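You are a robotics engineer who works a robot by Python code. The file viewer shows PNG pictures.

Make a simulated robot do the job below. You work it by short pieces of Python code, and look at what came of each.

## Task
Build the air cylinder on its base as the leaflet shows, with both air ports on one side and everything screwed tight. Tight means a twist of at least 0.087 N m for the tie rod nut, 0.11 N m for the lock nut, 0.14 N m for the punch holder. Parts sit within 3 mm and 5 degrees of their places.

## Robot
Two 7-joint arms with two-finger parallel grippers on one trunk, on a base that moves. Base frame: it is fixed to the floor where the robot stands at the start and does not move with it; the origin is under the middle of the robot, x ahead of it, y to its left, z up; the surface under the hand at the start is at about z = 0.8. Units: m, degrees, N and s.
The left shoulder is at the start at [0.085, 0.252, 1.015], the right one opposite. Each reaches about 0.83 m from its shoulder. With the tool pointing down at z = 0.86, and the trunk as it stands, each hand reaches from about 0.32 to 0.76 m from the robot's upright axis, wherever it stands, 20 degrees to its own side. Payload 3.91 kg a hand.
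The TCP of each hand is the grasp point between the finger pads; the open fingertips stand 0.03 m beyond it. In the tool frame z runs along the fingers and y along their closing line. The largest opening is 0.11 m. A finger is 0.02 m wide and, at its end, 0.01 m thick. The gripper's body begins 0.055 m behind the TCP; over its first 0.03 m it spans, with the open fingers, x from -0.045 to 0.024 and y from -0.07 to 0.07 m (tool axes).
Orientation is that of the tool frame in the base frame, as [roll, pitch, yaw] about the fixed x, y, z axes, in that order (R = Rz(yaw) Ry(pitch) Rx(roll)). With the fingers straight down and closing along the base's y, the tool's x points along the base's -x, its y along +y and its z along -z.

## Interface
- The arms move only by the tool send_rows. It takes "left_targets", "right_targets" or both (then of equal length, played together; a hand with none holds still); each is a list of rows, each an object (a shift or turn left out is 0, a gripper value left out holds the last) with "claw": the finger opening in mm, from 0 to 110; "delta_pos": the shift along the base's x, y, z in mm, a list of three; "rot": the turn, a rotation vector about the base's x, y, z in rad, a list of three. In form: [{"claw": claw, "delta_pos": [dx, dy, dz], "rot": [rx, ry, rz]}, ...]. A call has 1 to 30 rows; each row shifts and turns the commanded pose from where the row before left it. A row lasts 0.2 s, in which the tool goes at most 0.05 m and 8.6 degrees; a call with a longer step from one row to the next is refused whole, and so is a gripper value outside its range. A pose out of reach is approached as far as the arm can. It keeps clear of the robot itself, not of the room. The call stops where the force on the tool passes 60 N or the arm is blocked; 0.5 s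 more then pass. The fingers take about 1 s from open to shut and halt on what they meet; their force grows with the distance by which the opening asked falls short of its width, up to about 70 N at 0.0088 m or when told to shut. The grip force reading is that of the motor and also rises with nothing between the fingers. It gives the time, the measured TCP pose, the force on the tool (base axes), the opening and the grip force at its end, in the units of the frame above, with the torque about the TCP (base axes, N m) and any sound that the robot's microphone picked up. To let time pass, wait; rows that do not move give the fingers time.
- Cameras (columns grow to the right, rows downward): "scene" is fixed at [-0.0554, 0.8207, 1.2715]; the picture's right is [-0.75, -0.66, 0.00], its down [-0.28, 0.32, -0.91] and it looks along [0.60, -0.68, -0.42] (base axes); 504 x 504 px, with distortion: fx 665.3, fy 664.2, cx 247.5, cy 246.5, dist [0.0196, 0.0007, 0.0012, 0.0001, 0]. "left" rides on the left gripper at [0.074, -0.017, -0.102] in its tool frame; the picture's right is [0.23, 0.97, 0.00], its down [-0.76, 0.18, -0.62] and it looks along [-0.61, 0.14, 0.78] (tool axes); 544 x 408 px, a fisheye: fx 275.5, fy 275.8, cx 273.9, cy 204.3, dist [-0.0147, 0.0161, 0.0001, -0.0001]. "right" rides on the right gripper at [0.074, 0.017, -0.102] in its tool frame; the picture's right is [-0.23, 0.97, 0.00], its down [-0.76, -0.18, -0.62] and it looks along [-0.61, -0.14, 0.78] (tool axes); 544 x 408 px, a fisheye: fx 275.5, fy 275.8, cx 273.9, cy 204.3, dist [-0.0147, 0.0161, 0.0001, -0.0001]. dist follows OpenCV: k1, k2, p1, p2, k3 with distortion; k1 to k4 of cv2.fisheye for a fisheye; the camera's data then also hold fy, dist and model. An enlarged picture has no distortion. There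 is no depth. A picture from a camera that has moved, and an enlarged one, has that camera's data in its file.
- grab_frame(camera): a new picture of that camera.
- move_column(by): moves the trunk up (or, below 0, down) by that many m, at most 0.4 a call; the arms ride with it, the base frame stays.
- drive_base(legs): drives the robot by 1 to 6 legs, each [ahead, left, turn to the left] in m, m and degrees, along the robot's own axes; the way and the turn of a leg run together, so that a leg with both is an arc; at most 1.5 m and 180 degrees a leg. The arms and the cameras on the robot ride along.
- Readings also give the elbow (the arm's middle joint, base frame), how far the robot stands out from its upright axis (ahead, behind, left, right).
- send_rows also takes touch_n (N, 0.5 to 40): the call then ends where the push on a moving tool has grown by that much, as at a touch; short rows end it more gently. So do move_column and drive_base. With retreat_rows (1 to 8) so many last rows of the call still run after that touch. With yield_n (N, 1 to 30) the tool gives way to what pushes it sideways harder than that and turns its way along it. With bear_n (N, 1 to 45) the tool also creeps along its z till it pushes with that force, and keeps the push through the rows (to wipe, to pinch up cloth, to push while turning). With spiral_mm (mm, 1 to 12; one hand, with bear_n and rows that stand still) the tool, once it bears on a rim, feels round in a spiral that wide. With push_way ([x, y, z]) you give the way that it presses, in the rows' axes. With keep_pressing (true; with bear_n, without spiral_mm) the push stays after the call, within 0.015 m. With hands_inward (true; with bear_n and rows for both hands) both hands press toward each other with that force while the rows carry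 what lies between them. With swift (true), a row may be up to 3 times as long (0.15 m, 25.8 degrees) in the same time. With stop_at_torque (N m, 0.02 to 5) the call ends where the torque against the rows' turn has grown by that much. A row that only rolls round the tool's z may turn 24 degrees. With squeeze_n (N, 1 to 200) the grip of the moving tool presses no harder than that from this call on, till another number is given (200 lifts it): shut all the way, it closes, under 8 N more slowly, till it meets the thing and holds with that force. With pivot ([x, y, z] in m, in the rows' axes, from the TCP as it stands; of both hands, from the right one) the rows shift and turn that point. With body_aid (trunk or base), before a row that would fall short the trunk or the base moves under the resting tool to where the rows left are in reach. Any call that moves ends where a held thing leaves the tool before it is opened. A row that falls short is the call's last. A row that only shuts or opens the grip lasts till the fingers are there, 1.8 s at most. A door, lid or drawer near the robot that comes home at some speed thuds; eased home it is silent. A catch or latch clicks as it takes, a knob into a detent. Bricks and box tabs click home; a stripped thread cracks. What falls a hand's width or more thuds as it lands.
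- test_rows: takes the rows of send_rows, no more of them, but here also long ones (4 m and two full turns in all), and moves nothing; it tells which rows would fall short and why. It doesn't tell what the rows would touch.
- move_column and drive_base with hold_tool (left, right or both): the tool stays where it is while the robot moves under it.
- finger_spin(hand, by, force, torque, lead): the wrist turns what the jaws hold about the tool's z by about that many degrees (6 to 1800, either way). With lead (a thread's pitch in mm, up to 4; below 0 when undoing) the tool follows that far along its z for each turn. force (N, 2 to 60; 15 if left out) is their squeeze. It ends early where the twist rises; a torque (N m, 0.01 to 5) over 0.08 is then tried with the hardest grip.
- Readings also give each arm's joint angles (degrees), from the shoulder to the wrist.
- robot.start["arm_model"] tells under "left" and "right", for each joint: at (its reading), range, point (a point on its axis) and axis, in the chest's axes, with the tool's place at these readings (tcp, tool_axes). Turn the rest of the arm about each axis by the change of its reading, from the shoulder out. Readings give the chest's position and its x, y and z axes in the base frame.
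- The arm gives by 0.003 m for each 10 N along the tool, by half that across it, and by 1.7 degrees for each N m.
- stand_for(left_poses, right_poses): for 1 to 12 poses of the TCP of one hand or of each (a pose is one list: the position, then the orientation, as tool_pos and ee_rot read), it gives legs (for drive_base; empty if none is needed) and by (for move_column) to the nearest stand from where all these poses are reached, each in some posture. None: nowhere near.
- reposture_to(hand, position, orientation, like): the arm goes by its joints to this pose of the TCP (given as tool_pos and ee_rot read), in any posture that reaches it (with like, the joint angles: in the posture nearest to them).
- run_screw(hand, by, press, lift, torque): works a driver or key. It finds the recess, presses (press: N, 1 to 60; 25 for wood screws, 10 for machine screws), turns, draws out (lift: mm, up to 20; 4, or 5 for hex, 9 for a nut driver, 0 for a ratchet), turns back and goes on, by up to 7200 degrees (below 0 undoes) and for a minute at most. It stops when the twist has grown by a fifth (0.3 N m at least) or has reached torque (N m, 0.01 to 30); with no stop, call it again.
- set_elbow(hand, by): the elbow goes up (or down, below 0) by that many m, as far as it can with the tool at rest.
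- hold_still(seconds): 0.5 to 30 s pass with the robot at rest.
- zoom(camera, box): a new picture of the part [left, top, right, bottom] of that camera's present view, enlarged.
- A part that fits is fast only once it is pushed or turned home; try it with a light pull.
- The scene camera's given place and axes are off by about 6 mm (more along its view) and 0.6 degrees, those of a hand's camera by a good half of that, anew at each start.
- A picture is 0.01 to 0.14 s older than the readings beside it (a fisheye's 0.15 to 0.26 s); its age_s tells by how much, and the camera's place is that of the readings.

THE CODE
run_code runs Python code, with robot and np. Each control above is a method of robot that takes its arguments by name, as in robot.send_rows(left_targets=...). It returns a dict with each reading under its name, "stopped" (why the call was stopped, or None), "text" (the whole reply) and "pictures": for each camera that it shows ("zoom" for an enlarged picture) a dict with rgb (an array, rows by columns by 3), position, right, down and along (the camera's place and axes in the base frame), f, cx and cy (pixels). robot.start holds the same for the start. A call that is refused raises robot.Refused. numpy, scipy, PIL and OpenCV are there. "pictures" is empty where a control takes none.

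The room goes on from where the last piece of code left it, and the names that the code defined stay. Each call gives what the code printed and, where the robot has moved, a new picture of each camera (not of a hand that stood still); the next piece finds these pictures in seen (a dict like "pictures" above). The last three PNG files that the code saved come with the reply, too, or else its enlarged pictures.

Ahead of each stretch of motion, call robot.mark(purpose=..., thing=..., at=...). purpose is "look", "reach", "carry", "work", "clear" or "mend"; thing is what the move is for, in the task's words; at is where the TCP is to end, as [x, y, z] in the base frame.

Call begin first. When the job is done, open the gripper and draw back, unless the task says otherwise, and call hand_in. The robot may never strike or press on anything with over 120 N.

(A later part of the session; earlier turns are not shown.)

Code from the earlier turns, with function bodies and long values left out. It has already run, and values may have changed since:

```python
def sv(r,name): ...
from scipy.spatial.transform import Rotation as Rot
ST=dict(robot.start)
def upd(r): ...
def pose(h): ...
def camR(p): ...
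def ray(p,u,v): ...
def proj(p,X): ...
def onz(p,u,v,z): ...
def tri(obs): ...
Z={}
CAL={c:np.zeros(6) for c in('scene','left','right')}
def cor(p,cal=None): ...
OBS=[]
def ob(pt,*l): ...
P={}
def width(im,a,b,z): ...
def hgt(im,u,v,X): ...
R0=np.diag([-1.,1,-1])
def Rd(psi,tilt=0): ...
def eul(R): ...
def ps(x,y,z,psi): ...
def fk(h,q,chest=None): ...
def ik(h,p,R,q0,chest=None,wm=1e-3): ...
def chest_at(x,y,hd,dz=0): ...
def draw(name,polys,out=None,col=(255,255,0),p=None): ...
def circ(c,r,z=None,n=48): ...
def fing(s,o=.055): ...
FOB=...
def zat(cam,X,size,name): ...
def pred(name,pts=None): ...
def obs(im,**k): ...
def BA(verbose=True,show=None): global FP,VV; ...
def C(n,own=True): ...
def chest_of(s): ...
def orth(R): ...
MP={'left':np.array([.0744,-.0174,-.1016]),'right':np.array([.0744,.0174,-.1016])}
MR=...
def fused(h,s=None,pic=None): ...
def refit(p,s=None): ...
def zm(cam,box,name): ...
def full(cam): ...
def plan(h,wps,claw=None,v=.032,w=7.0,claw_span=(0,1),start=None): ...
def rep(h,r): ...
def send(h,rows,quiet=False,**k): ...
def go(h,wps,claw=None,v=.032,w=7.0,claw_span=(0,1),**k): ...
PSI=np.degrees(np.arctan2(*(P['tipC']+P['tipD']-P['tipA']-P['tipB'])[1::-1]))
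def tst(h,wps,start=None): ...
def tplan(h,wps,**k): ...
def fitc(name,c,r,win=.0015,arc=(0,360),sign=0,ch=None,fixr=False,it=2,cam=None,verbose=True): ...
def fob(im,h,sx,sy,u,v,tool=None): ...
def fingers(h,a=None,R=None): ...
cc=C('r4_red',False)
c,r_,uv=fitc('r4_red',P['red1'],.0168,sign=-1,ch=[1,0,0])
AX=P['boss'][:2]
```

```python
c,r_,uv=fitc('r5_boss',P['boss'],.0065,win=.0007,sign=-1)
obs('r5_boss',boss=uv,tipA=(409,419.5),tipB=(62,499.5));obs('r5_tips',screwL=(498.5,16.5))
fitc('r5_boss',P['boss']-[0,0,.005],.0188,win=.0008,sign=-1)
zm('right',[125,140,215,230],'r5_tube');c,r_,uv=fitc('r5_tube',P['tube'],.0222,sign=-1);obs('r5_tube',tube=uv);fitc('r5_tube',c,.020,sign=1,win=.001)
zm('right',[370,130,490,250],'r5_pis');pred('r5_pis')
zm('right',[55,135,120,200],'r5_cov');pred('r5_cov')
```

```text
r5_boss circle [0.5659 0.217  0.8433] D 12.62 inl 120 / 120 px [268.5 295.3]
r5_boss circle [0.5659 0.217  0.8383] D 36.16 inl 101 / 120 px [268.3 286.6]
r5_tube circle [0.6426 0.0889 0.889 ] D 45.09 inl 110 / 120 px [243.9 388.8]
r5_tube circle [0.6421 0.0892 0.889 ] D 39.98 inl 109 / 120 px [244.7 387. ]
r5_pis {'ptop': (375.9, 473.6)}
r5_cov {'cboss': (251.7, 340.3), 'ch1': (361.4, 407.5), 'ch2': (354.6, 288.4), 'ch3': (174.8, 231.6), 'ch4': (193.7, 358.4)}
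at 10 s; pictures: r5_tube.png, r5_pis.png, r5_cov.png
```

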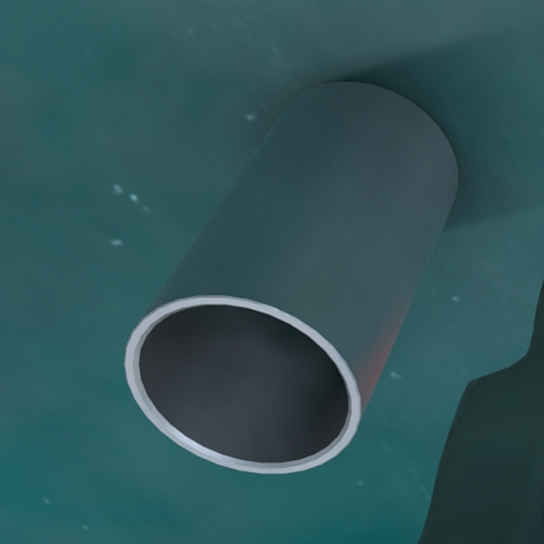

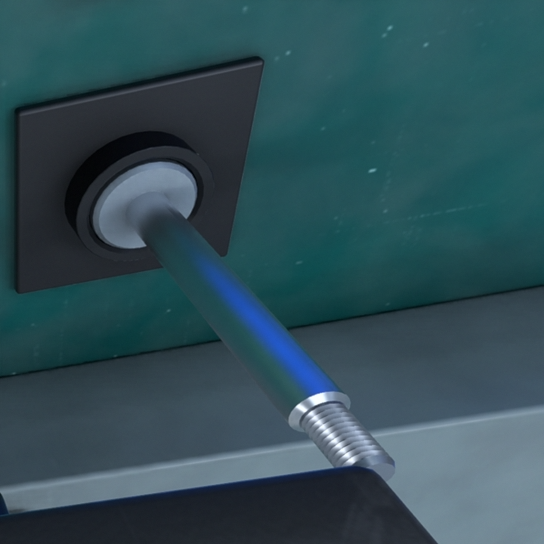

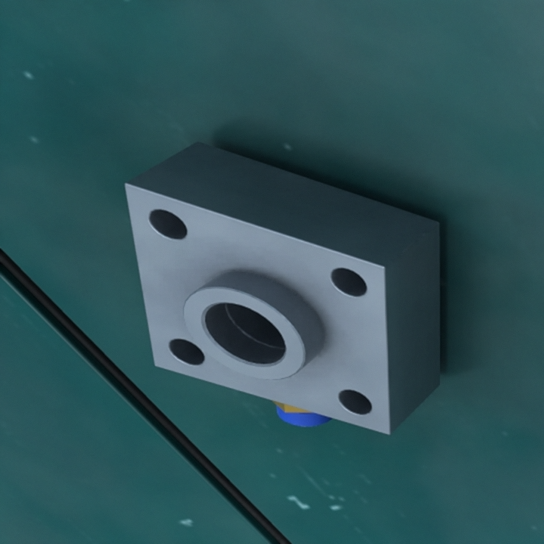

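```python
obs('r5_cov',cboss=(244.5,334),ch1=(355.5,401.5),ch2=(349,282),ch3=(168,224),ch4=(187,352))
BA(show=['boss','tipA','tipB','tipC','tipD','tube','cboss','ch1'])
AX=P['boss'][:2]
def tool_of(name):
    """tool pose as the fit of that picture has it"""
    p=Z[name];h=p['cam'];q=C(name);c=CAL[h]
    Rc=camR(q)@Rot.from_rotvec(c[3:]).as_matrix().T; o=q['position']-Rc@c[:3]; R=Rc@MR[h].T
    return o-R@MP[h],R
st=tool_of('r5_boss');print(st[0],fused('right')[0])
rows=plan('right',[([*AX,.99],Rd(PSI)),([*AX,.915],None)],v=.018,start=st)
print(robot.test_rows(right_targets=rows+[dict(delta_pos=[0,0,-7])])['text'])
send('right',rows,quiet=True)
send('right',[dict(delta_pos=[0,0,-2.5])]*3,touch_n=3)
zat('right',[*AX,.86],130,'r6');pred('r6')
zat('scene',[*AX,.90],120,'s6');
```

```text
scene [ 3.0685 -1.7753  4.2244] [0.0557 0.1638 0.1723]
left [3.345  1.6084 1.453 ] [-0.3247 -0.011  -0.2161]
right [ 0.74   -5.7738  2.7371] [-0.0027 -0.0704  0.0252]
 view left [0.2603 0.4152 1.2846] [0.2  0.03 0.29] [-0.02  0.03 -0.02]
 view left [0.2868 0.5023 1.284 ] [ 0.01 -0.04 -0.89] [-0.02 -0.04  0.02]
 view right [0.3574 0.0217 1.2803] [ 0.31 -0.23  0.7 ] [-0.   -0.06  0.01]
 view right [0.3824 0.258  0.9328] [-0.07  0.14  0.55] [-0.01 -0.05  0.01]
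 view right [0.3829 0.2567 0.9863] [-0.13  0.64 -0.93] [0.02 0.03 0.07]
 view right [0.4308 0.1226 1.2796] [-0.49 -0.33 -0.61] [-0.02 -0.05  0.05]
 view right [0.4896 0.2234 1.1067] [-0.06  0.01  0.21] [-0.03  0.1  -0.17]
boss [0.566  0.2172 0.8434] [0.5 0.3 0.9]
cboss [ 0.6193 -0.0556  0.835 ] [0.7 0.6 1.1]
ch1 [ 0.6453 -0.0485  0.8271] [0.7 0.5 1.1]
tipA [0.5447 0.2337 0.9593] [0.5 0.3 0.8]
tipB [0.5496 0.1959 0.9593] [0.5 0.3 0.8]
tipC [0.5824 0.2385 0.9593] [0.5 0.4 0.8]
tipD [0.5873 0.2008 0.9593] [0.5 0.4 0.8]
tube [0.6428 0.0896 0.8892] [0.6 0.4 1. ]
rms 0.5072346639234419 [(('boss', 'r_base'), array([-1.6,  3.8])), (('boss', 'r2_base'), array([ 2.1, -0.4]))] fingers [0.0098 0.0561 0.0297] 3.1
[0.5654 0.2157 1.0047] [0.5649 0.2161 1.0052]
every row is in reach
r t 12.6 stop None p [0.5675 0.2177 0.9075] tilt/psi [-0.1 -0.2  7.5] F [-0.4, 0.0, -0.2] T [0.0, 0.03, 0.01] open 0.033 grip 19.5 q [136.7, -5.0, -90.8, 71.9, 101.5, -92.0, 76.4]
   >> right joints allow a turn about the tool's z of: [100.0, -250.0]
r6 {'boss': (273.4, 237.3)}
at 13 s; pictures: scene, right, r6.png, s6.png
```

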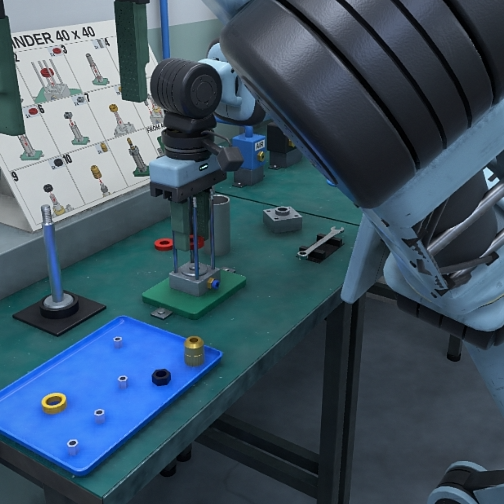

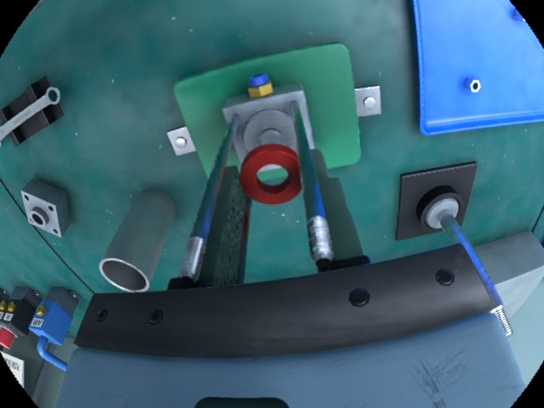

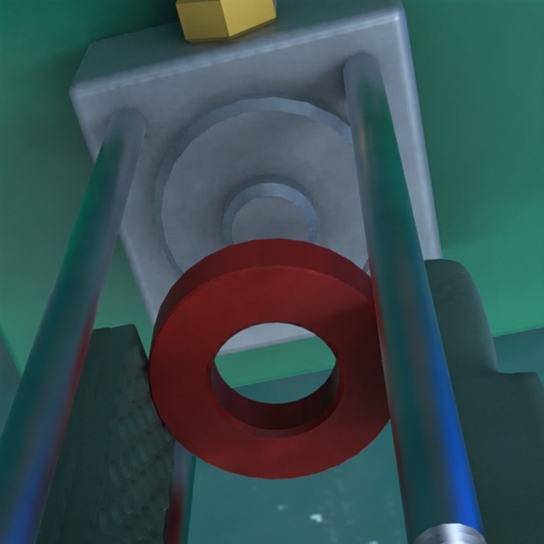

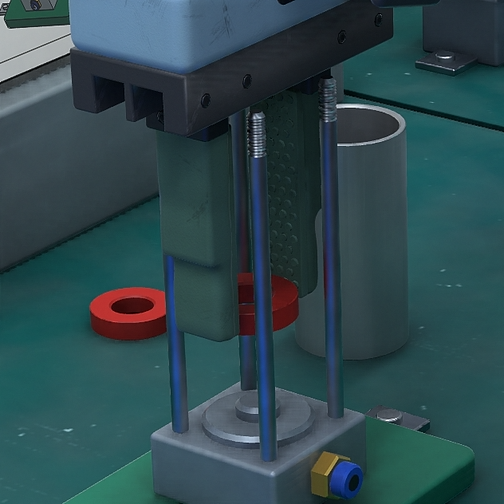

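```python
a,R=Z['r6']['tool']
cb,_,_=fitc('r6',P['boss'],.0063,win=.001,sign=-1,arc=(100,260),fixr=True)
cb,_,_=fitc('r6',cb,.0063,win=.0006,arc=(100,260),fixr=True)
cr,_,_=fitc('r6',a-[0,0,.0245],.017,sign=-1,ch=[1,-.5,-.5],arc=(-120,40),fixr=True)
print('ring-boss',1000*(cr-cb),'tool-boss',1000*(a-cb))
draw('r6',[circ(cb,.0063),circ(cr,.017),circ(cb,.0181,cb[2]-.005)])
draw('s6',[circ(P['boss'],.0063),circ(cr,.017),circ(P['boss'],.0181,cb[2]-.005),circ(P['boss'],.0197,cb[2]-.009)]+fingers('right'))
```

```text
r6 circle [0.5654 0.2164 0.8434] D 12.6 inl 63 / 120 px [268.1 234.7]
r6 circle [0.565  0.2168 0.8434] D 12.6 inl 115 / 120 px [270.1 232.1]
r6 circle [0.568  0.2173 0.8824] D 34.0 inl 114 / 120 px [274.2 381.1]
ring-boss [ 3.0202  0.562  38.9927] tool-boss [ 2.5151  0.7826 63.4927]
at 13 s; pictures: r6.png, s6.png
```

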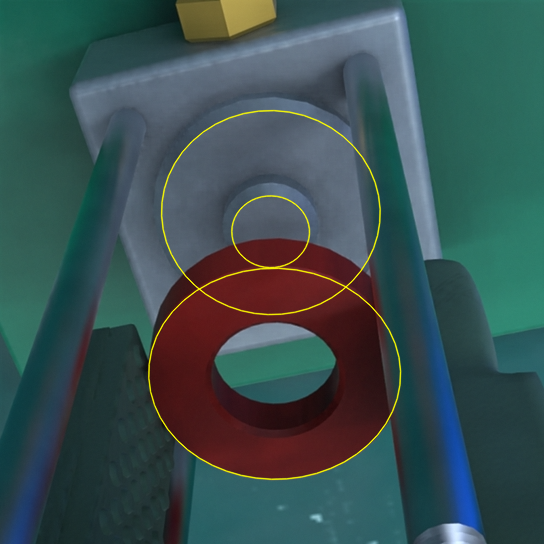

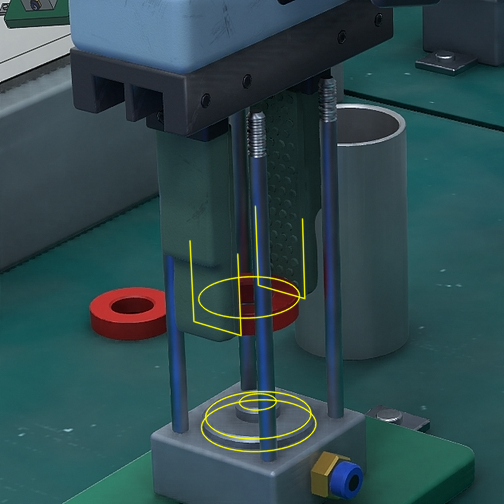

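```python
def nudge(h,d,rot=(0,0,0),n=1,**k): return send(h,[dict(delta_pos=[float(x)/n for x in d],rot=[float(np.radians(x))/n for x in rot])]*n,**k)
nudge('right',[-2.4,-.5,-1])
zat('right',[*AX,.86],130,'r6');a,R=Z['r6']['tool']
cb,_,_=fitc('r6',P['boss'],.0063,win=.001,arc=(100,260),fixr=True)
cr,_,_=fitc('r6',a-[0,0,.0245],.017,sign=-1,ch=[1,-.5,-.5],arc=(-120,40),fixr=True)
print('ring-boss',1000*(cr-cb),'tool-boss',1000*(a-cb))
draw('r6',[circ(cb,.0063),circ(cr,.017)])
zat('scene',[*AX,.87],84,'s6');draw('s6',[circ(P['boss'],.0063),circ(P['boss'],.017,cr[2])])
```

```text
r t 13.2 stop None p [0.5642 0.2175 0.9059] tilt/psi [-0.  -0.2  7.6] F [0.3, 0.1, -0.7] T [-0.02, -0.01, 0.01] open 0.033 grip 19.3 q [136.6, -4.8, -90.7, 72.9, 101.4, -91.8, 77.1]
   >> right joints allow a turn about the tool's z of: [100.0, -250.0]
r6 circle [0.5656 0.218  0.8434] D 12.6 inl 31 / 120 px [277.7 232.8]
r6 circle [0.5649 0.2169 0.8814] D 34.0 inl 115 / 120 px [269.5 359.6]
ring-boss [-0.7516 -1.0857 38.0584] tool-boss [-1.1838 -0.8552 62.5584]
at 13 s; pictures: scene, right, r6.png, s6.png
```

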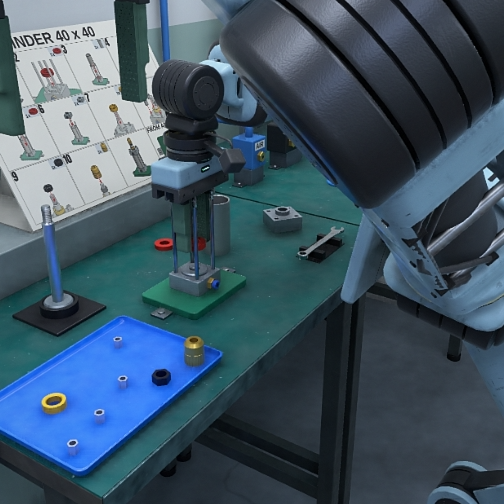

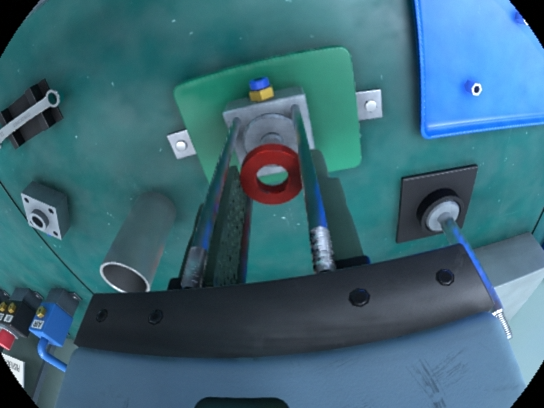

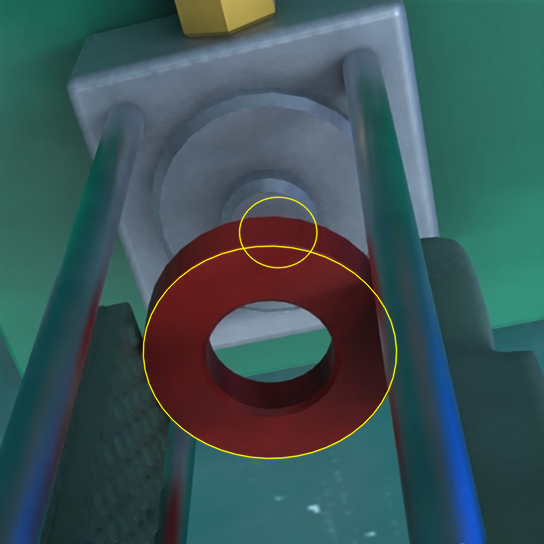

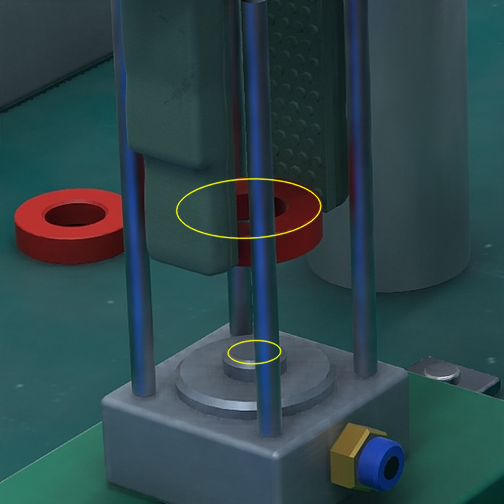

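```python
robot.mark(purpose='clear',thing='first red bumper ring',at=[*AX,1.005])
send('right',[dict(claw=42)])
zat('scene',[*AX,.85],84,'s7');draw('s7',[circ(P['boss'],.017,.8465)])
zat('right',[*AX,.845],110,'r7');
```

```text
r t 13.8 stop None p [0.5646 0.2173 0.906 ] tilt/psi [-0.  -0.2  7.5] F [0.0, -0.9, -0.5] T [0.02, 0.03, -0.02] open 0.0418 grip 0.0 q [136.6, -4.7, -90.7, 72.9, 101.4, -91.8, 77.1]
   >> left_mean force: [0.01, -0.11, 0.07]
   >> right_mean force: [-0.39, 0.12, -0.08]
   >> right joints allow a turn about the tool's z of: [100.0, -250.0]
at 14 s; pictures: scene, right, s7.png, r7.png
```

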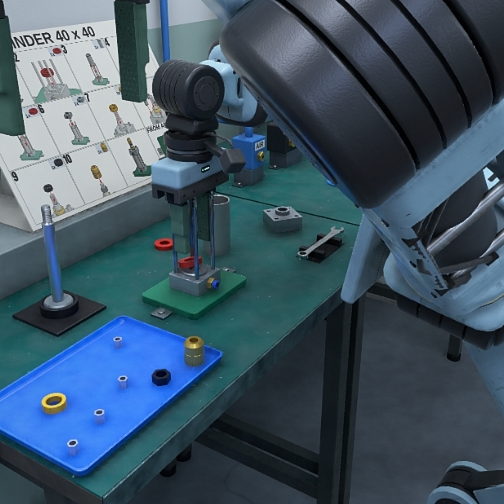

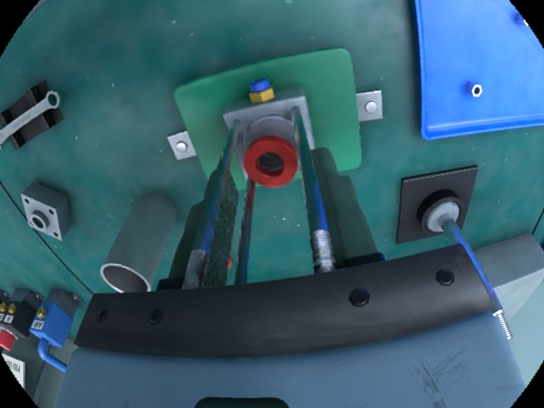

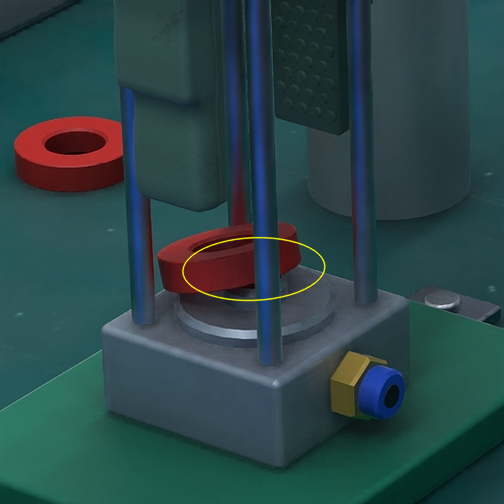

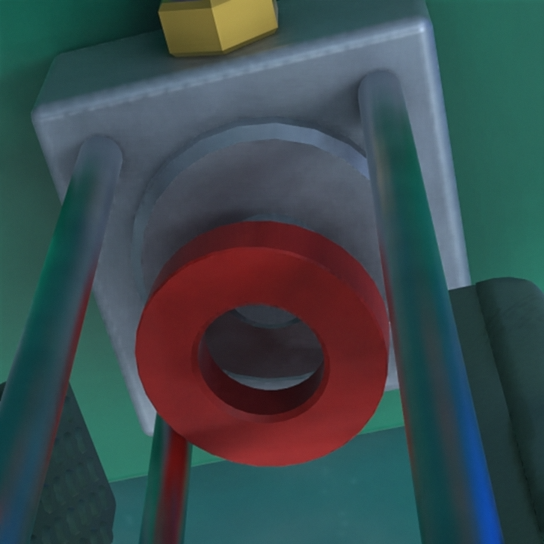

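```python
zat('scene',[*AX,.85],84,'s7');zat('right',[*AX,.845],110,'r7');zat('left',[*AX,.845],45,'l7')
Rz=Rot.from_euler('z',PSI,degrees=True).as_matrix(); O=np.r_[AX,0]
def W(x,y,z): return O+Rz@np.array([x/1000,y/1000,z])
def L(X): 
    v=Rz.T@(np.array(X)-O); return np.r_[v[:2]*1000,v[2]]
X,e=tri([(C('s7'),228,245),(C('r7'),263,363)]);print(L(X),e)
# gripper outline check
a,R=Z['r3_f']['tool']
def box(lo,hi,a,R):
    o=[]
    for ax in range(3):
        for i in(0,1):
            for j in(0,1):
                p=np.zeros((2,3));p[:,ax]=lo[ax],hi[ax];p[:,(ax+1)%3]=(lo,hi)[i][(ax+1)%3];p[:,(ax+2)%3]=(lo,hi)[j][(ax+2)%3];o.append(p@R.T+a)
    return o
draw('s3_h',box([-.024,-.07,-.1],[.024,.07,-.055],a,R)+box([-.015,-.015,-.03],[.015,.015,0],a+R@MP['right'],R@MR['right']))
```

```text
[ 9.7805 -3.5509  0.8483] [np.float64(0.55), np.float64(0.55)]
at 14 s; pictures: r7.png, l7.png, s3_h.png
```

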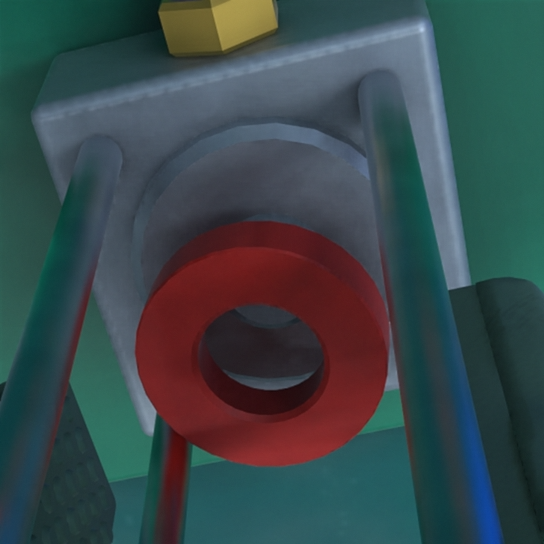

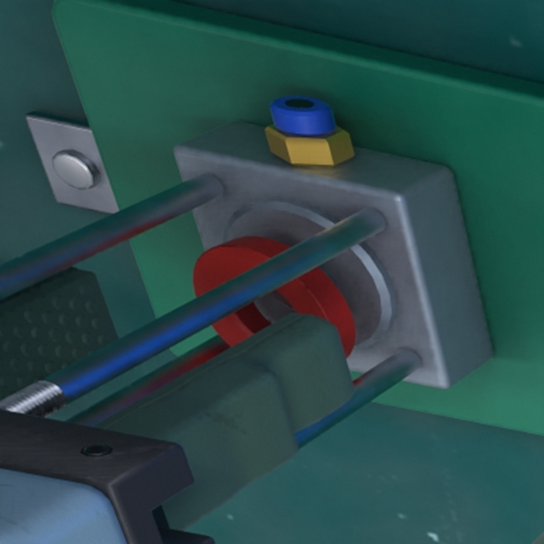

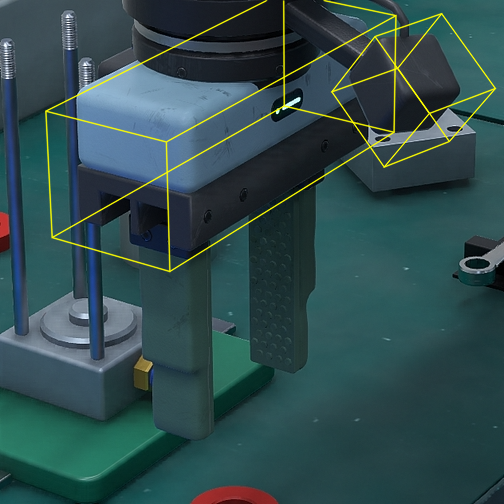

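```python
def gboxes(h,o):
    I=np.eye(3);b=[]
    for s in(1,-1):
        b.append(('fing',np.array([0,s*(o/2+.0055),.015]),I,np.array([.01,.0055,.015])))
        b.append(('fing2',np.array([0,s*(o/2+.008),-.0275]),I,np.array([.011,.008,.0275])))
    b.append(('body',np.array([0,0,-.0775]),I,np.array([.025,.062,.0225])))
    b.append(('conn',np.array([-.033,0,-.085]),I,np.array([.012,.025,.02])))
    b.append(('wrist',np.array([0,0,-.17]),I,np.array([.045,.045,.07])))
    b.append(('cam',MP[h]-MR[h][:,2]*.013,MR[h],np.array([.014,.014,.014])))
    return b
def cyl(c,r,z0,z1): 
    z=np.arange(z0,z1-min(r,.003)+1e-4,.002); 
    if r<.0101: return np.c_[np.full(len(z),c[0]),np.full(len(z),c[1]),z],r
    return np.vstack([circ(c,r,zz,16) for zz in np.linspace(z0,z1,8)]),0
ENV={t:cyl(P[t],.003,.8343,.9595) for t in('tipA','tipB','tipC','tipD')}
ENV['tube']=cyl(P['tube'],.0225,.8,.889);ENV['piston']=cyl(P['ptop'],.008,.82,.96)
ENV['rear']=(np.array([W(x,y,.8345) for x in np.linspace(-27,27,19) for y in np.linspace(-27,27,19)]),0)
def clear(h,rows,start=None,skip=()):
    a,R=start or fused(h);o=ST[h+'_opening'];best={}
    for i,r in enumerate(rows):
        o=r.get('claw',o*1000)/1000
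        for k in range(4):
            a=a+np.array(r.get('delta_pos',[0,0,0]))/4000;R=Rot.from_rotvec(np.array(r.get('rot',[0,0,0]))/4).as_matrix()@R
            for n,(pts,rad) in ENV.items():
                if n in skip: continue
                q=(pts-a)@R
                for bn,c,Rb,hs in gboxes(h,o):
                    d=np.linalg.norm(np.maximum(abs((q-c)@Rb)-hs,0),axis=1).min()-rad
                    if n not in best or d<best[n][0]/1000: best[n]=(round(float(d*1000),1),bn,i)
    return {k:v for k,v in best.items() if v[0]<40}
Rp=Rd(PSI,20); EDGE=np.array([.01,0,.0297])
wps=[([*AX,.96],Rd(PSI)),(W(2,0,1.0),None),(W(35,-1,1.008),Rd(PSI,4)),(W(62,-3,.975),Rd(PSI,10)),(W(52,-3,.89)-Rp@EDGE,Rp),(W(32,-3,.8445)-Rp@EDGE,Rp)]
rows=plan('right',wps,claw=0,claw_span=(.35,.8),v=.025)
print(len(rows),clear('right',rows));push=[dict(delta_pos=list(Rz@[-3.5,.75,-.6]))]*4
print(clear('right',rows+push),robot.test_rows(right_targets=rows+push)['text'])
```

```text
14 {'tipA': (2.9, 'body', 0), 'tipB': (2.9, 'body', 0), 'tipC': (3.0, 'body', 0), 'tipD': (3.0, 'body', 0), 'rear': (10.9, 'fing', 13)}
{'tipA': (2.9, 'body', 0), 'tipB': (2.9, 'body', 0), 'tipC': (3.0, 'body', 0), 'tipD': (3.0, 'body', 0), 'rear': (3.8, 'fing', 17)} right hand would fall short: row 6, 7, 8, 9, 10, 11 (row 6: the arm would meet the robot's body; short by 0.007 m and 1.0 degrees; no clear posture reaches the last pose from here; it does with the base 0.1 m ahead and 0.0 to the left; it does with the tool turned by [11.0, -9.0, -4.0] degrees about the base axes; with body_aid the robot looks for a place from which the rows are in reach)
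at 14 s; pictures: scene
```

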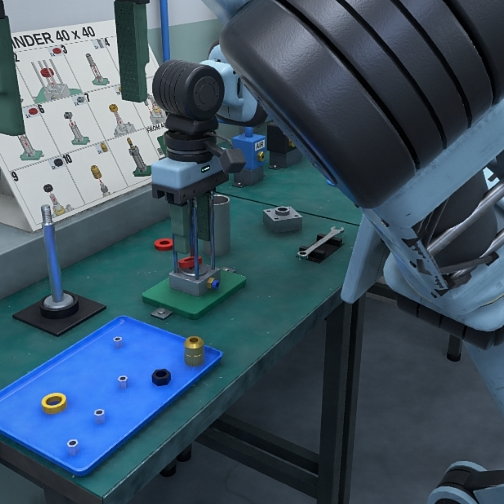

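```python
def Rl(tilt,lean,psi=0): return Rz@Rot.from_euler('z',psi,degrees=True).as_matrix()@Rot.from_euler('x',lean,degrees=True).as_matrix()@Rot.from_euler('y',tilt,degrees=True).as_matrix()@R0
for tilt,lean in[(17,5),(17,8),(15,8),(17,11)]:
    Rp=Rl(tilt,lean)
    wps=[([*AX,.96],Rd(PSI)),(W(2,-1,.998),Rl(0,3)),(W(35,-6,1.003),Rl(-3,11)),(W(56,-10,.97),Rl(0,14)),(W(50,-8,.885)-Rp@EDGE,Rl(9,lean+3)),(W(32,-3,.845)-Rp@EDGE,Rp)]
    rows=plan('right',wps,claw=0,claw_span=(.35,.8),v=.025)
    push=[dict(delta_pos=list(Rz@[-3.7,.9,-.5]))]*4
    print(tilt,lean,len(rows),robot.test_rows(right_targets=rows+push)['text'][:150])
    a,R=fused('right');print(clear('right',rows[3:]+push,start=(a+sum(np.array(r['delta_pos']) for r in rows[:3])/1000,R)))
```

```text
17 5 13 every row is in reach
{'tipA': (5.6, 'fing2', 0), 'tipB': (5.6, 'fing2', 0), 'tipC': (4.4, 'fing', 13), 'tipD': (3.0, 'fing2', 13), 'rear': (4.1, 'fing', 13)}
17 8 13 every row is in reach
{'tipA': (5.6, 'fing2', 0), 'tipB': (5.6, 'fing2', 0), 'tipC': (4.5, 'fing', 13), 'tipD': (2.9, 'fing2', 13), 'rear': (3.6, 'fing', 13)}
15 8 13 every row is in reach
{'tipA': (5.5, 'fing2', 0), 'tipB': (5.6, 'fing2', 0), 'tipC': (2.4, 'body', 13), 'tipD': (1.9, 'fing2', 13), 'rear': (4.0, 'fing', 13)}
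17 11 13 every row is in reach
{'tipA': (5.6, 'fing2', 0), 'tipB': (5.6, 'fing2', 0), 'tipC': (4.5, 'fing', 13), 'tipD': (2.9, 'fing2', 13), 'rear': (3.1, 'fing', 13)}
at 14 s; pictures: scene
```

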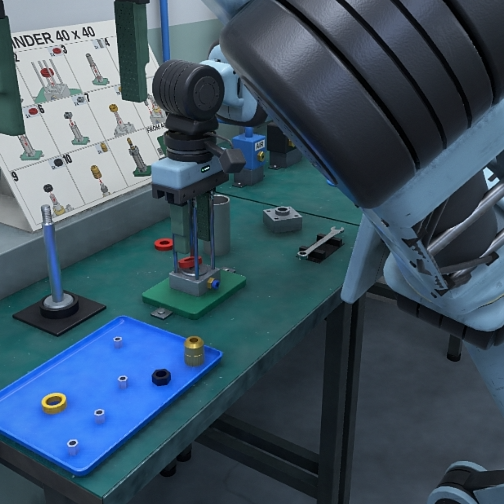

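```python
tilt,lean=17,6;Rp=Rl(tilt,lean)
wps=[([*AX,.965],Rd(PSI)),(W(2,-1,1.003),Rl(0,3)),(W(35,-6,1.006),Rl(-3,11)),(W(56,-10,.975),Rl(0,14)),(W(50,-8,.885)-Rp@EDGE,Rl(9,lean+3)),(W(33,-3,.846)-Rp@EDGE,Rp)]
rows=plan('right',wps,claw=0,claw_span=(.35,.8),v=.017)
t=robot.test_rows(right_targets=rows+push)['text'];print(len(rows),t,clear('right',rows))
assert 'every row' in t
robot.mark(purpose='mend',thing='first red bumper ring',at=list(W(17,0,.843)-Rp@EDGE))
send('right',rows)
a,R=fused('right');print(L(a+R@EDGE))
zat('scene',W(15,0,.85),84,'s8');zat('right',W(10,0,.845),120,'r8');zat('left',W(15,0,.845),45,'l8')
```

```text
19 every row is in reach {'tipA': (2.5, 'body', 0), 'tipB': (2.5, 'body', 0), 'tipC': (2.6, 'body', 0), 'tipD': (2.6, 'body', 0), 'rear': (11.7, 'fing', 18)}
r t 18.0 stop None p [0.6181 0.2188 0.8719] tilt/psi [ 6.  16.9  9.1] F [-0.4, 0.0, -0.6] T [0.03, 0.01, 0.0] open 0.0 grip 14.9 q [127.4, -12.4, -86.0, 40.8, 106.0, -99.7, 53.9]
   >> right joints allow a turn about the tool's z of: [90.0, -220.0]
[33.6729 -2.5708  0.8466]
at 18 s; pictures: scene, right, s8.png, r8.png, l8.png
```

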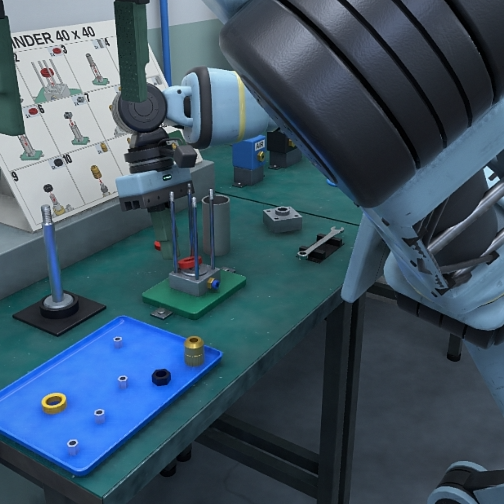

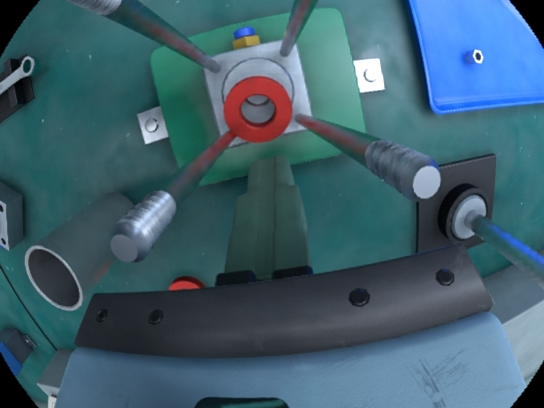

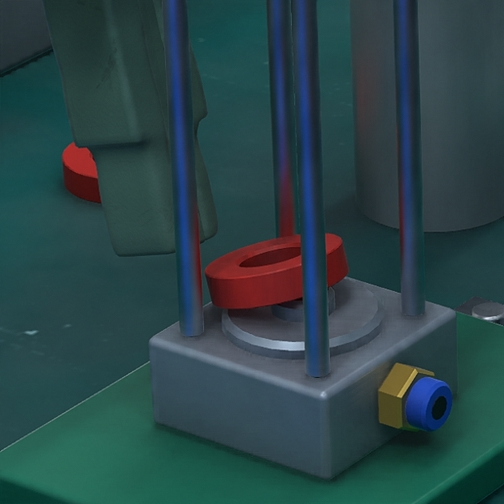

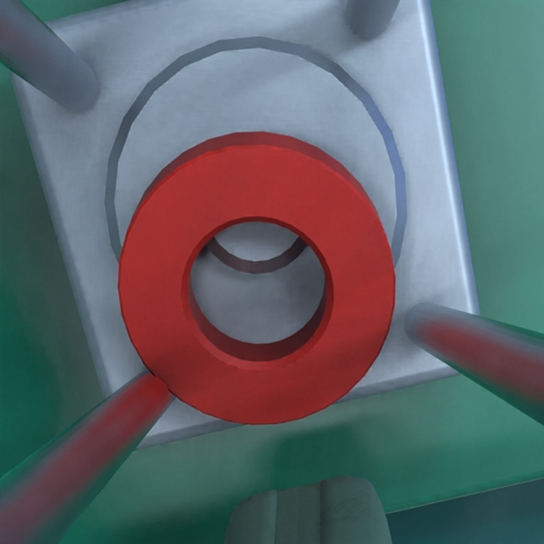

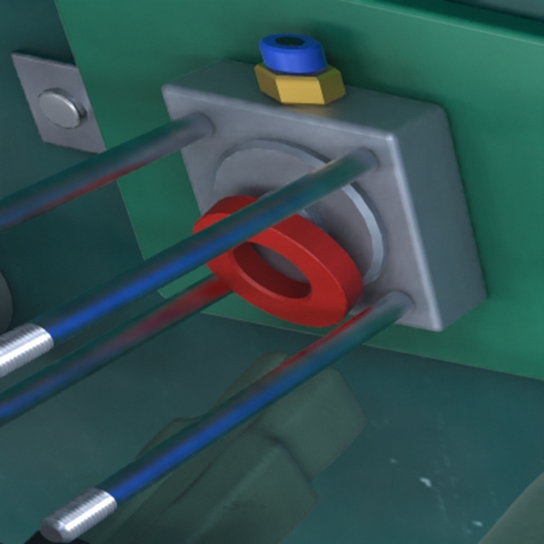

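```python
rows=[dict(delta_pos=list(Rz@[-2.5,0,-2.5]))]*2+[dict(delta_pos=list(Rz@[-2.2,.42,0.1]))]*5
send('right',rows,touch_n=4)
a,R=fused('right');print(L(a+R@EDGE))
zat('scene',W(15,0,.85),84,'s8');zat('right',W(5,0,.845),120,'r8');draw('s8',[circ(P['boss'],.017,.8465)])
```

```text
r t 19.9 stop None p [0.6027 0.2179 0.8689] tilt/psi [ 6.1 16.8  9.1] F [-0.3, 0.6, -0.8] T [0.03, 0.01, 0.03] open 0.0 grip 14.9 q [127.8, -9.4, -87.8, 48.8, 108.4, -97.1, 58.5]
   >> right joints allow a turn about the tool's z of: [110.0, -230.0]
[18.3516 -1.411   0.8435]
at 20 s; pictures: scene, right, r8.png, s8.png
```

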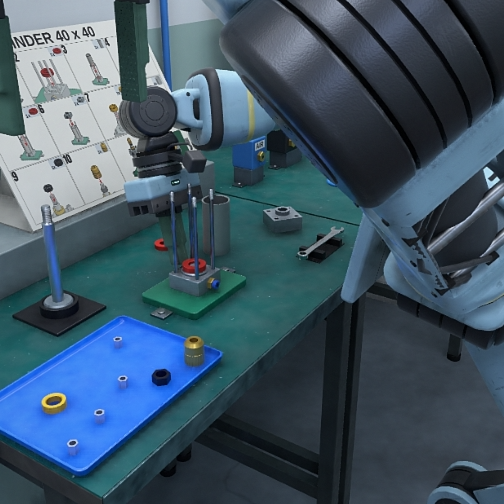

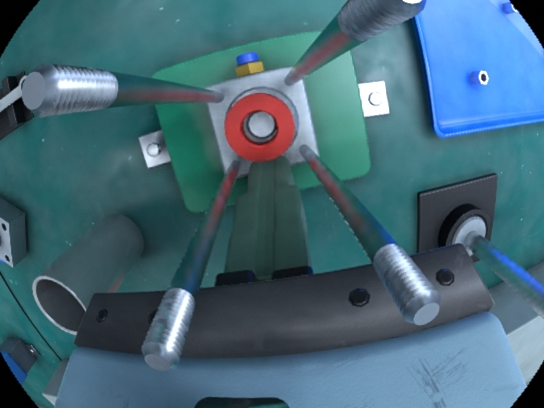

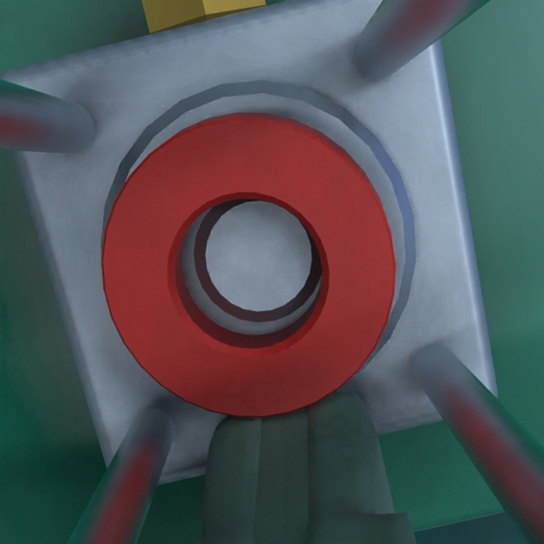

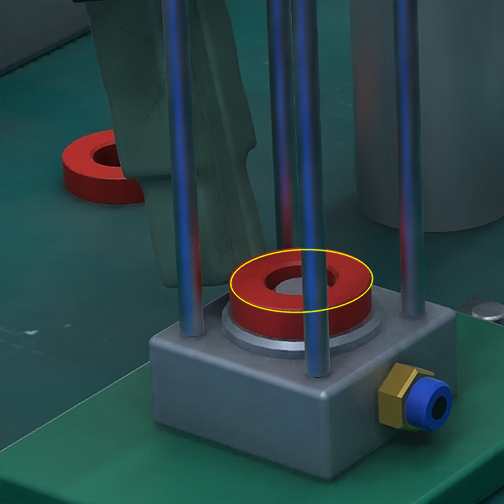

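```python
T=P['tube']
wps=[(W(34,-3,.848)-Rp@EDGE,Rp),(W(60,-25,.905),Rl(8,8)),(W(62,-85,.943),Rl(0,3)),([*T[:2],.935],Rd(PSI))]
rows=plan('right',wps,claw=62,claw_span=(.3,.9),v=.02)
t=robot.test_rows(right_targets=rows)['text'];print(len(rows),t,clear('right',rows))
assert 'every row' in t
robot.mark(purpose='reach',thing='cylinder tube',at=[*T[:2],.88])
send('right',rows)
zat('right',T,130,'r9');c,r_,uv=fitc('r9',T,.0225,sign=-1,win=.003);draw('r9',[circ(c,r_)]);print(c-Z['r9']['tool'][0])
```

```text
11 every row is in reach {'tipA': (24.9, 'cam', 0), 'tipB': (25.0, 'cam', 0), 'tipC': (6.6, 'fing', 0), 'tipD': (3.3, 'fing', 0), 'tube': (18.0, 'fing', 10), 'rear': (5.2, 'fing', 0)}
r t 22.4 stop None p [0.6417 0.0901 0.9336] tilt/psi [0.  0.2 7.3] F [0.6, -0.6, 0.2] T [-0.01, -0.02, -0.02] open 0.0625 grip 0.1 q [137.8, 13.3, -90.1, 77.5, 101.8, -95.5, 64.3]
   >> right joints allow a turn about the tool's z of: [110.0, -230.0]
r9 circle [0.6422 0.0853 0.8892] D 45.05 inl 107 / 120 px [242.2 282.7]
[ 0.0006 -0.0045 -0.0441]
at 22 s; pictures: scene, right, r9.png
```

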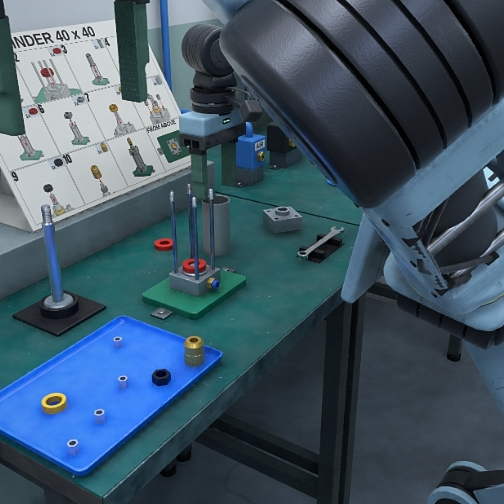

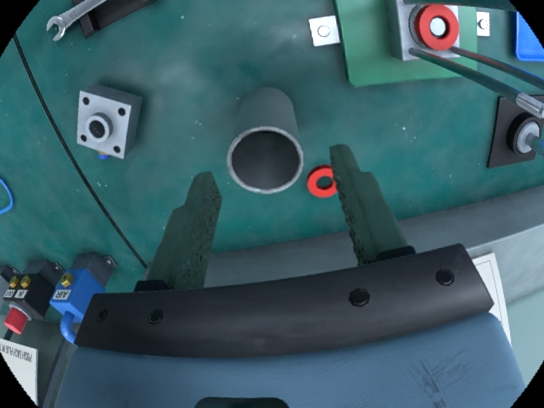

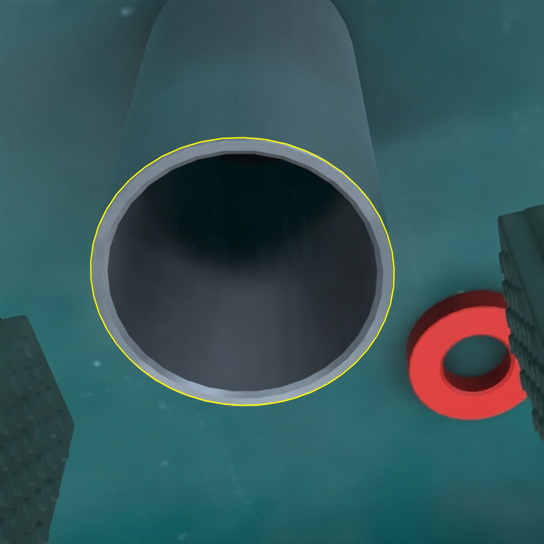

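```python
pred('r9');zm('scene',[150,175,240,265],'s9');draw('s9',[circ(T,.0225)]+fingers('right'))
zat('right',T,130,'r9');c,r_,uv=fitc('r9',c,.0225,sign=-1,win=.003);pred('r9')
zm('right',[70,85,145,160],'r9c');pred('r9c')
print(Z['r9']['raw']['position'],ST['right_tool_pos'],fk('right',ST['right_joint angles'])[0],ST['chest position'],ST['robot x, y, heading'])
```

```text
r9 {'red2': (495.6, 366.4), 'tube': (271.2, 284.2)}
r9 circle [0.6422 0.0853 0.8892] D 45.06 inl 103 / 120 px [242.2 282.7]
r9 {'red2': (495.6, 366.4), 'tube': (271.2, 284.2)}
r9c {'cboss': (280.4, 329.6), 'ch1': (413.1, 441.0), 'ch2': (422.0, 259.6), 'ch3': (180.7, 166.4), 'ch4': (196.3, 366.5)}
[0.5656 0.0972 1.0344] [0.6413, 0.0896, 0.934] [0.6422 0.0906 0.9332] [0.1463, 0.0666, 1.0258] [0.0772, 0.0579, 6.7]
at 22 s; pictures: s9.png, r9.png, r9c.png
```

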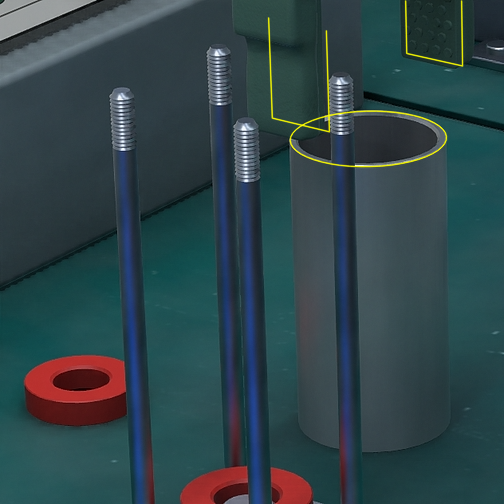

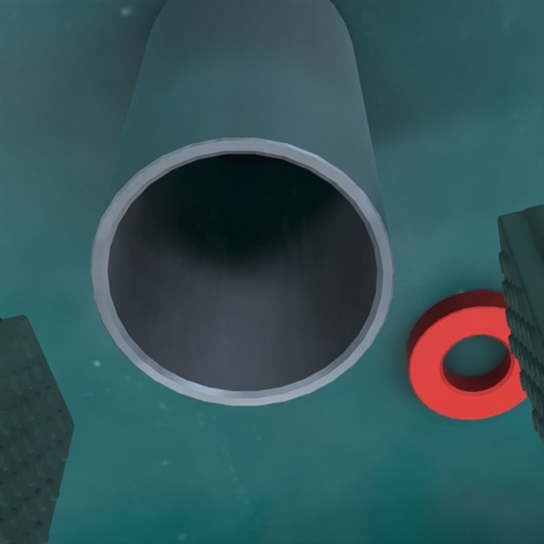

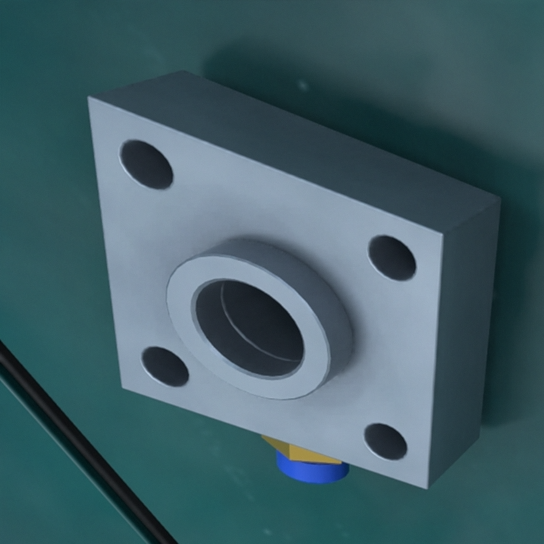

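```python
r=upd(robot.hold_still(seconds=.5));rep('right',r)
zat('right',T,130,'r9');c,r_,uv=fitc('r9',T,.0225,sign=-1,win=.003);pred('r9');uvT=uv
c2,_,uv2=fitc('r9',P['red2'],.0168,sign=-1,ch=[1,-.5,-.5],arc=(-170,0),fixr=True)
zm('right',[70,85,145,160],'r9c');pred('r9c')
zm('right',[450,0,544,130],'r9b');pred('r9b')
zm('left',[40,60,140,160],'l9');pred('l9')
```

```text
r t 22.9 stop None p [0.6418 0.0902 0.9335] tilt/psi [-0.1  0.3  7.3] F [0.8, -1.0, 0.8] T [-0.01, -0.03, -0.01] open 0.0625 grip 0.0 q [137.8, 13.2, -90.2, 77.4, 101.8, -95.6, 64.3]
   >> left_mean force: [0.01, -0.1, 0.05]
   >> right_mean force: [-0.3, 0.13, -0.04]
r9 circle [0.6425 0.0882 0.8892] D 45.38 inl 103 / 120 px [261.7 283.4]
r9 {'red2': (496.5, 367.1), 'tube': (271.3, 284.5)}
r9 circle [0.7184 0.1361 0.8068] D 33.6 inl 89 / 120 px [490.7 366.9]
r9c {'cboss': (282.0, 329.5), 'ch1': (414.5, 440.9), 'ch2': (423.4, 259.7), 'ch3': (182.8, 166.5), 'ch4': (198.2, 366.4)}
r9b {'boss': (156.6, 378.0), 'n1': (542.3, 237.3), 'screwL': (269.0, 338.1), 'tipD': (396.8, 485.2)}
l9 {'boss': (343.9, 377.8), 'red1': (418.4, 206.8), 'red2': (287.7, 507.4), 'screwL': (499.2, 382.5), 'spring': (2.5, 147.5), 'tipA': (224.7, 434.0), 'tipB': (138.0, 417.7), 'tipC': (252.4, 500.0), 'tube': (81.1, 450.0), 'tipD': (171.9, 485.7)}
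at 23 s; pictures: scene, r9c.png, r9b.png, l9.png
```

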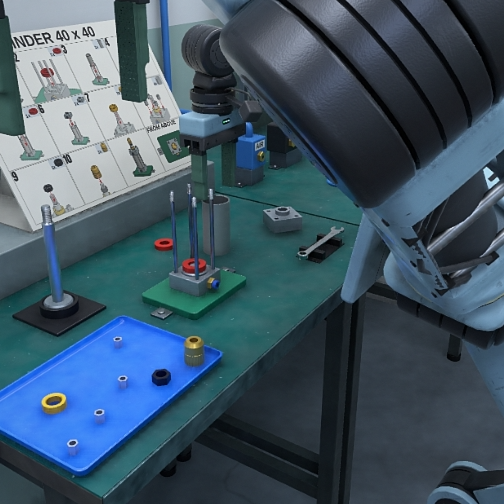

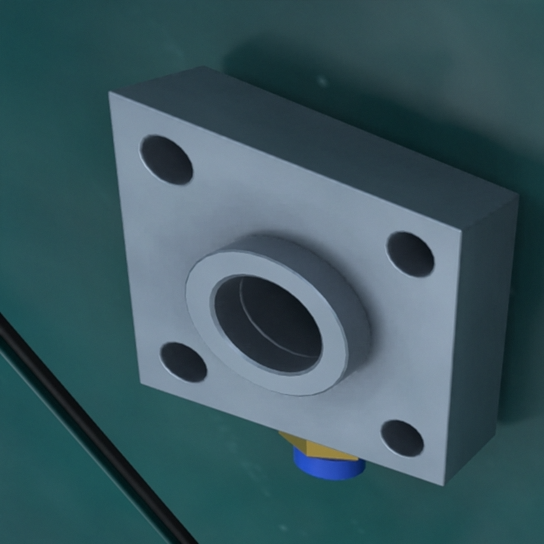

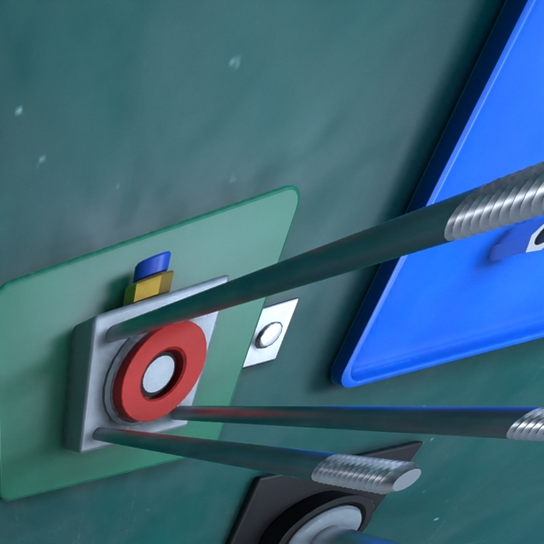

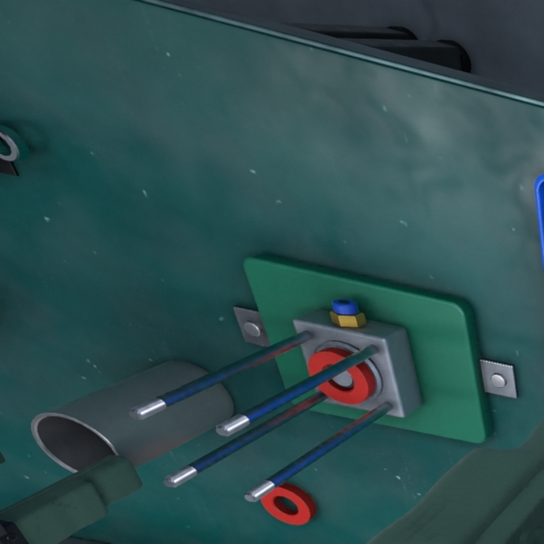

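```python
obs('r9',tube=uvT,red2=uv2)
obs('r9c',cboss=(267.5,326),ch1=(403,438),ch2=(411,254.5),ch3=(167,160),ch4=(184,362))
obs('r9b',screwL=(270,335.5),tipD=(405,479.5))
obs('l9',screwL=(499,381.5),tipA=(222.5,431),tipB=(135.5,414.5),tipC=(251,498),tipD=(170,483),red2=(286.5,505.5))
STALE={'r2_base','l2_base','r3_red','r5_boss'}
class SVc:
    def __getitem__(s,i):
        ims={o[1] for o in OBS}|{o[0] for o in FOB}
        views=sorted({(Z[im]['cam'],tuple(Z[im]['position'])) for im in ims if Z[im]['cam']!='scene'})
        stv={(Z[im]['cam'],tuple(Z[im]['position'])) for im in STALE}
        return np.array([[(.003,.25)[i] if v in stv else (.0005,.08)[i]] for v in views])
SV=SVc()
OBS[:]=[o for o in OBS if not(o[0]=='boss' and o[1] in('r_base','r2_base'))]
BA(show=['boss','tipA','tipB','tipC','tipD','tube','cboss','ch1','red2','ptop'])
AX=P['boss'][:2];T=P['tube'];st=tool_of('r9');print(st[0])
rows=plan('right',[([*T[:2],.92],Rd(PSI)),([*T[:2],.880],None)],v=.02,start=st)
send('right',rows+[{}],quiet=True)
send('right',[dict(claw=0)],squeeze_n=30)
zat('right',T-[0,0,.03],200,'r10');c,r_,uv=fitc('r10',T,.0225,sign=-1,win=.002);print(c-Z['r10']['tool'][0]);draw('r10',[circ(c,r_),circ(c,.0225,c[2]-.09)])
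```

```text
scene [ 3.025  -1.9998  5.1216] [0.0825 0.2218 0.1988]
left [3.4746 1.6526 1.9418] [-0.2865 -0.0575 -0.2477]
right [ 0.8834 -5.7197  3.2334] [ 0.039  -0.1192  0.04  ]
 view left [0.2603 0.4152 1.2846] [ 0.02  0.07 -0.04] [-0.02 -0.01  0.02]
 view left [0.2866 0.5021 1.2843] [-0.15  0.22 -0.04] [-0.02 -0.02 -0.05]
 view left [0.2868 0.5023 1.284 ] [-0.98 -0.8  -2.44] [-0.14  0.01  0.09]
 view right [0.3574 0.0217 1.2803] [-0.1  -0.16 -0.21] [-0.   -0.06  0.01]
 view right [0.3824 0.258  0.9328] [-0.04  0.16  0.1 ] [-0.01 -0.01  0.01]
 view right [0.3829 0.2567 0.9863] [-0.83  1.35 -2.4 ] [ 0.15 -0.02  0.07]
 view right [0.4308 0.1226 1.2796] [-1.62 -1.15 -1.84] [-0.13  0.    0.1 ]
 view right [0.4896 0.2234 1.1067] [-1.07 -0.18 -1.06] [-0.07  0.14 -0.16]
 view right [0.5661 0.098  1.0351] [ 0.41 -0.06  0.26] [-0.    0.04 -0.03]
boss [0.5653 0.2164 0.8442] [0.5 0.4 0.9]
cboss [ 0.6184 -0.0561  0.8358] [0.6 0.5 1. ]
ch1 [ 0.6443 -0.0489  0.8279] [0.7 0.5 1. ]
ptop [0.6651 0.3808 0.9594] [0.6 0.5 0.9]
red2 [0.7178 0.1366 0.8075] [0.7 0.5 0.9]
tipA [0.5439 0.2328 0.96  ] [0.5 0.3 0.8]
tipB [0.5489 0.1951 0.96  ] [0.5 0.3 0.8]
tipC [0.5817 0.2377 0.9599] [0.5 0.4 0.8]
tipD [0.5864 0.2001 0.96  ] [0.5 0.4 0.8]
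tube [0.642  0.0888 0.8899] [0.6 0.4 0.9]
rms 0.3655855824428821 [] fingers [0.0098 0.0559 0.0296] 2.2
[0.6418 0.0904 0.9329]
r t 25.6 stop None p [0.642  0.0886 0.8801] tilt/psi [ 0.2 -0.1  7.8] F [-0.3, -1.0, -0.1] T [0.03, 0.02, 0.0] open 0.0445 grip 27.2 q [132.8, 14.7, -91.8, 80.9, 97.5, -91.2, 65.3]
   >> left_mean force: [-0.09, 0.19, 0.01]
   >> right_mean force: [-0.05, 0.03, 0.1]
   >> right joints allow a turn about the tool's z of: [110.0, -230.0]
r10 circle [0.6419 0.0886 0.8899] D 44.69 inl 94 / 120 px [272.3 379.4]
[-0.      0.0003  0.01  ]
at 26 s; pictures: scene, right, r10.png
```

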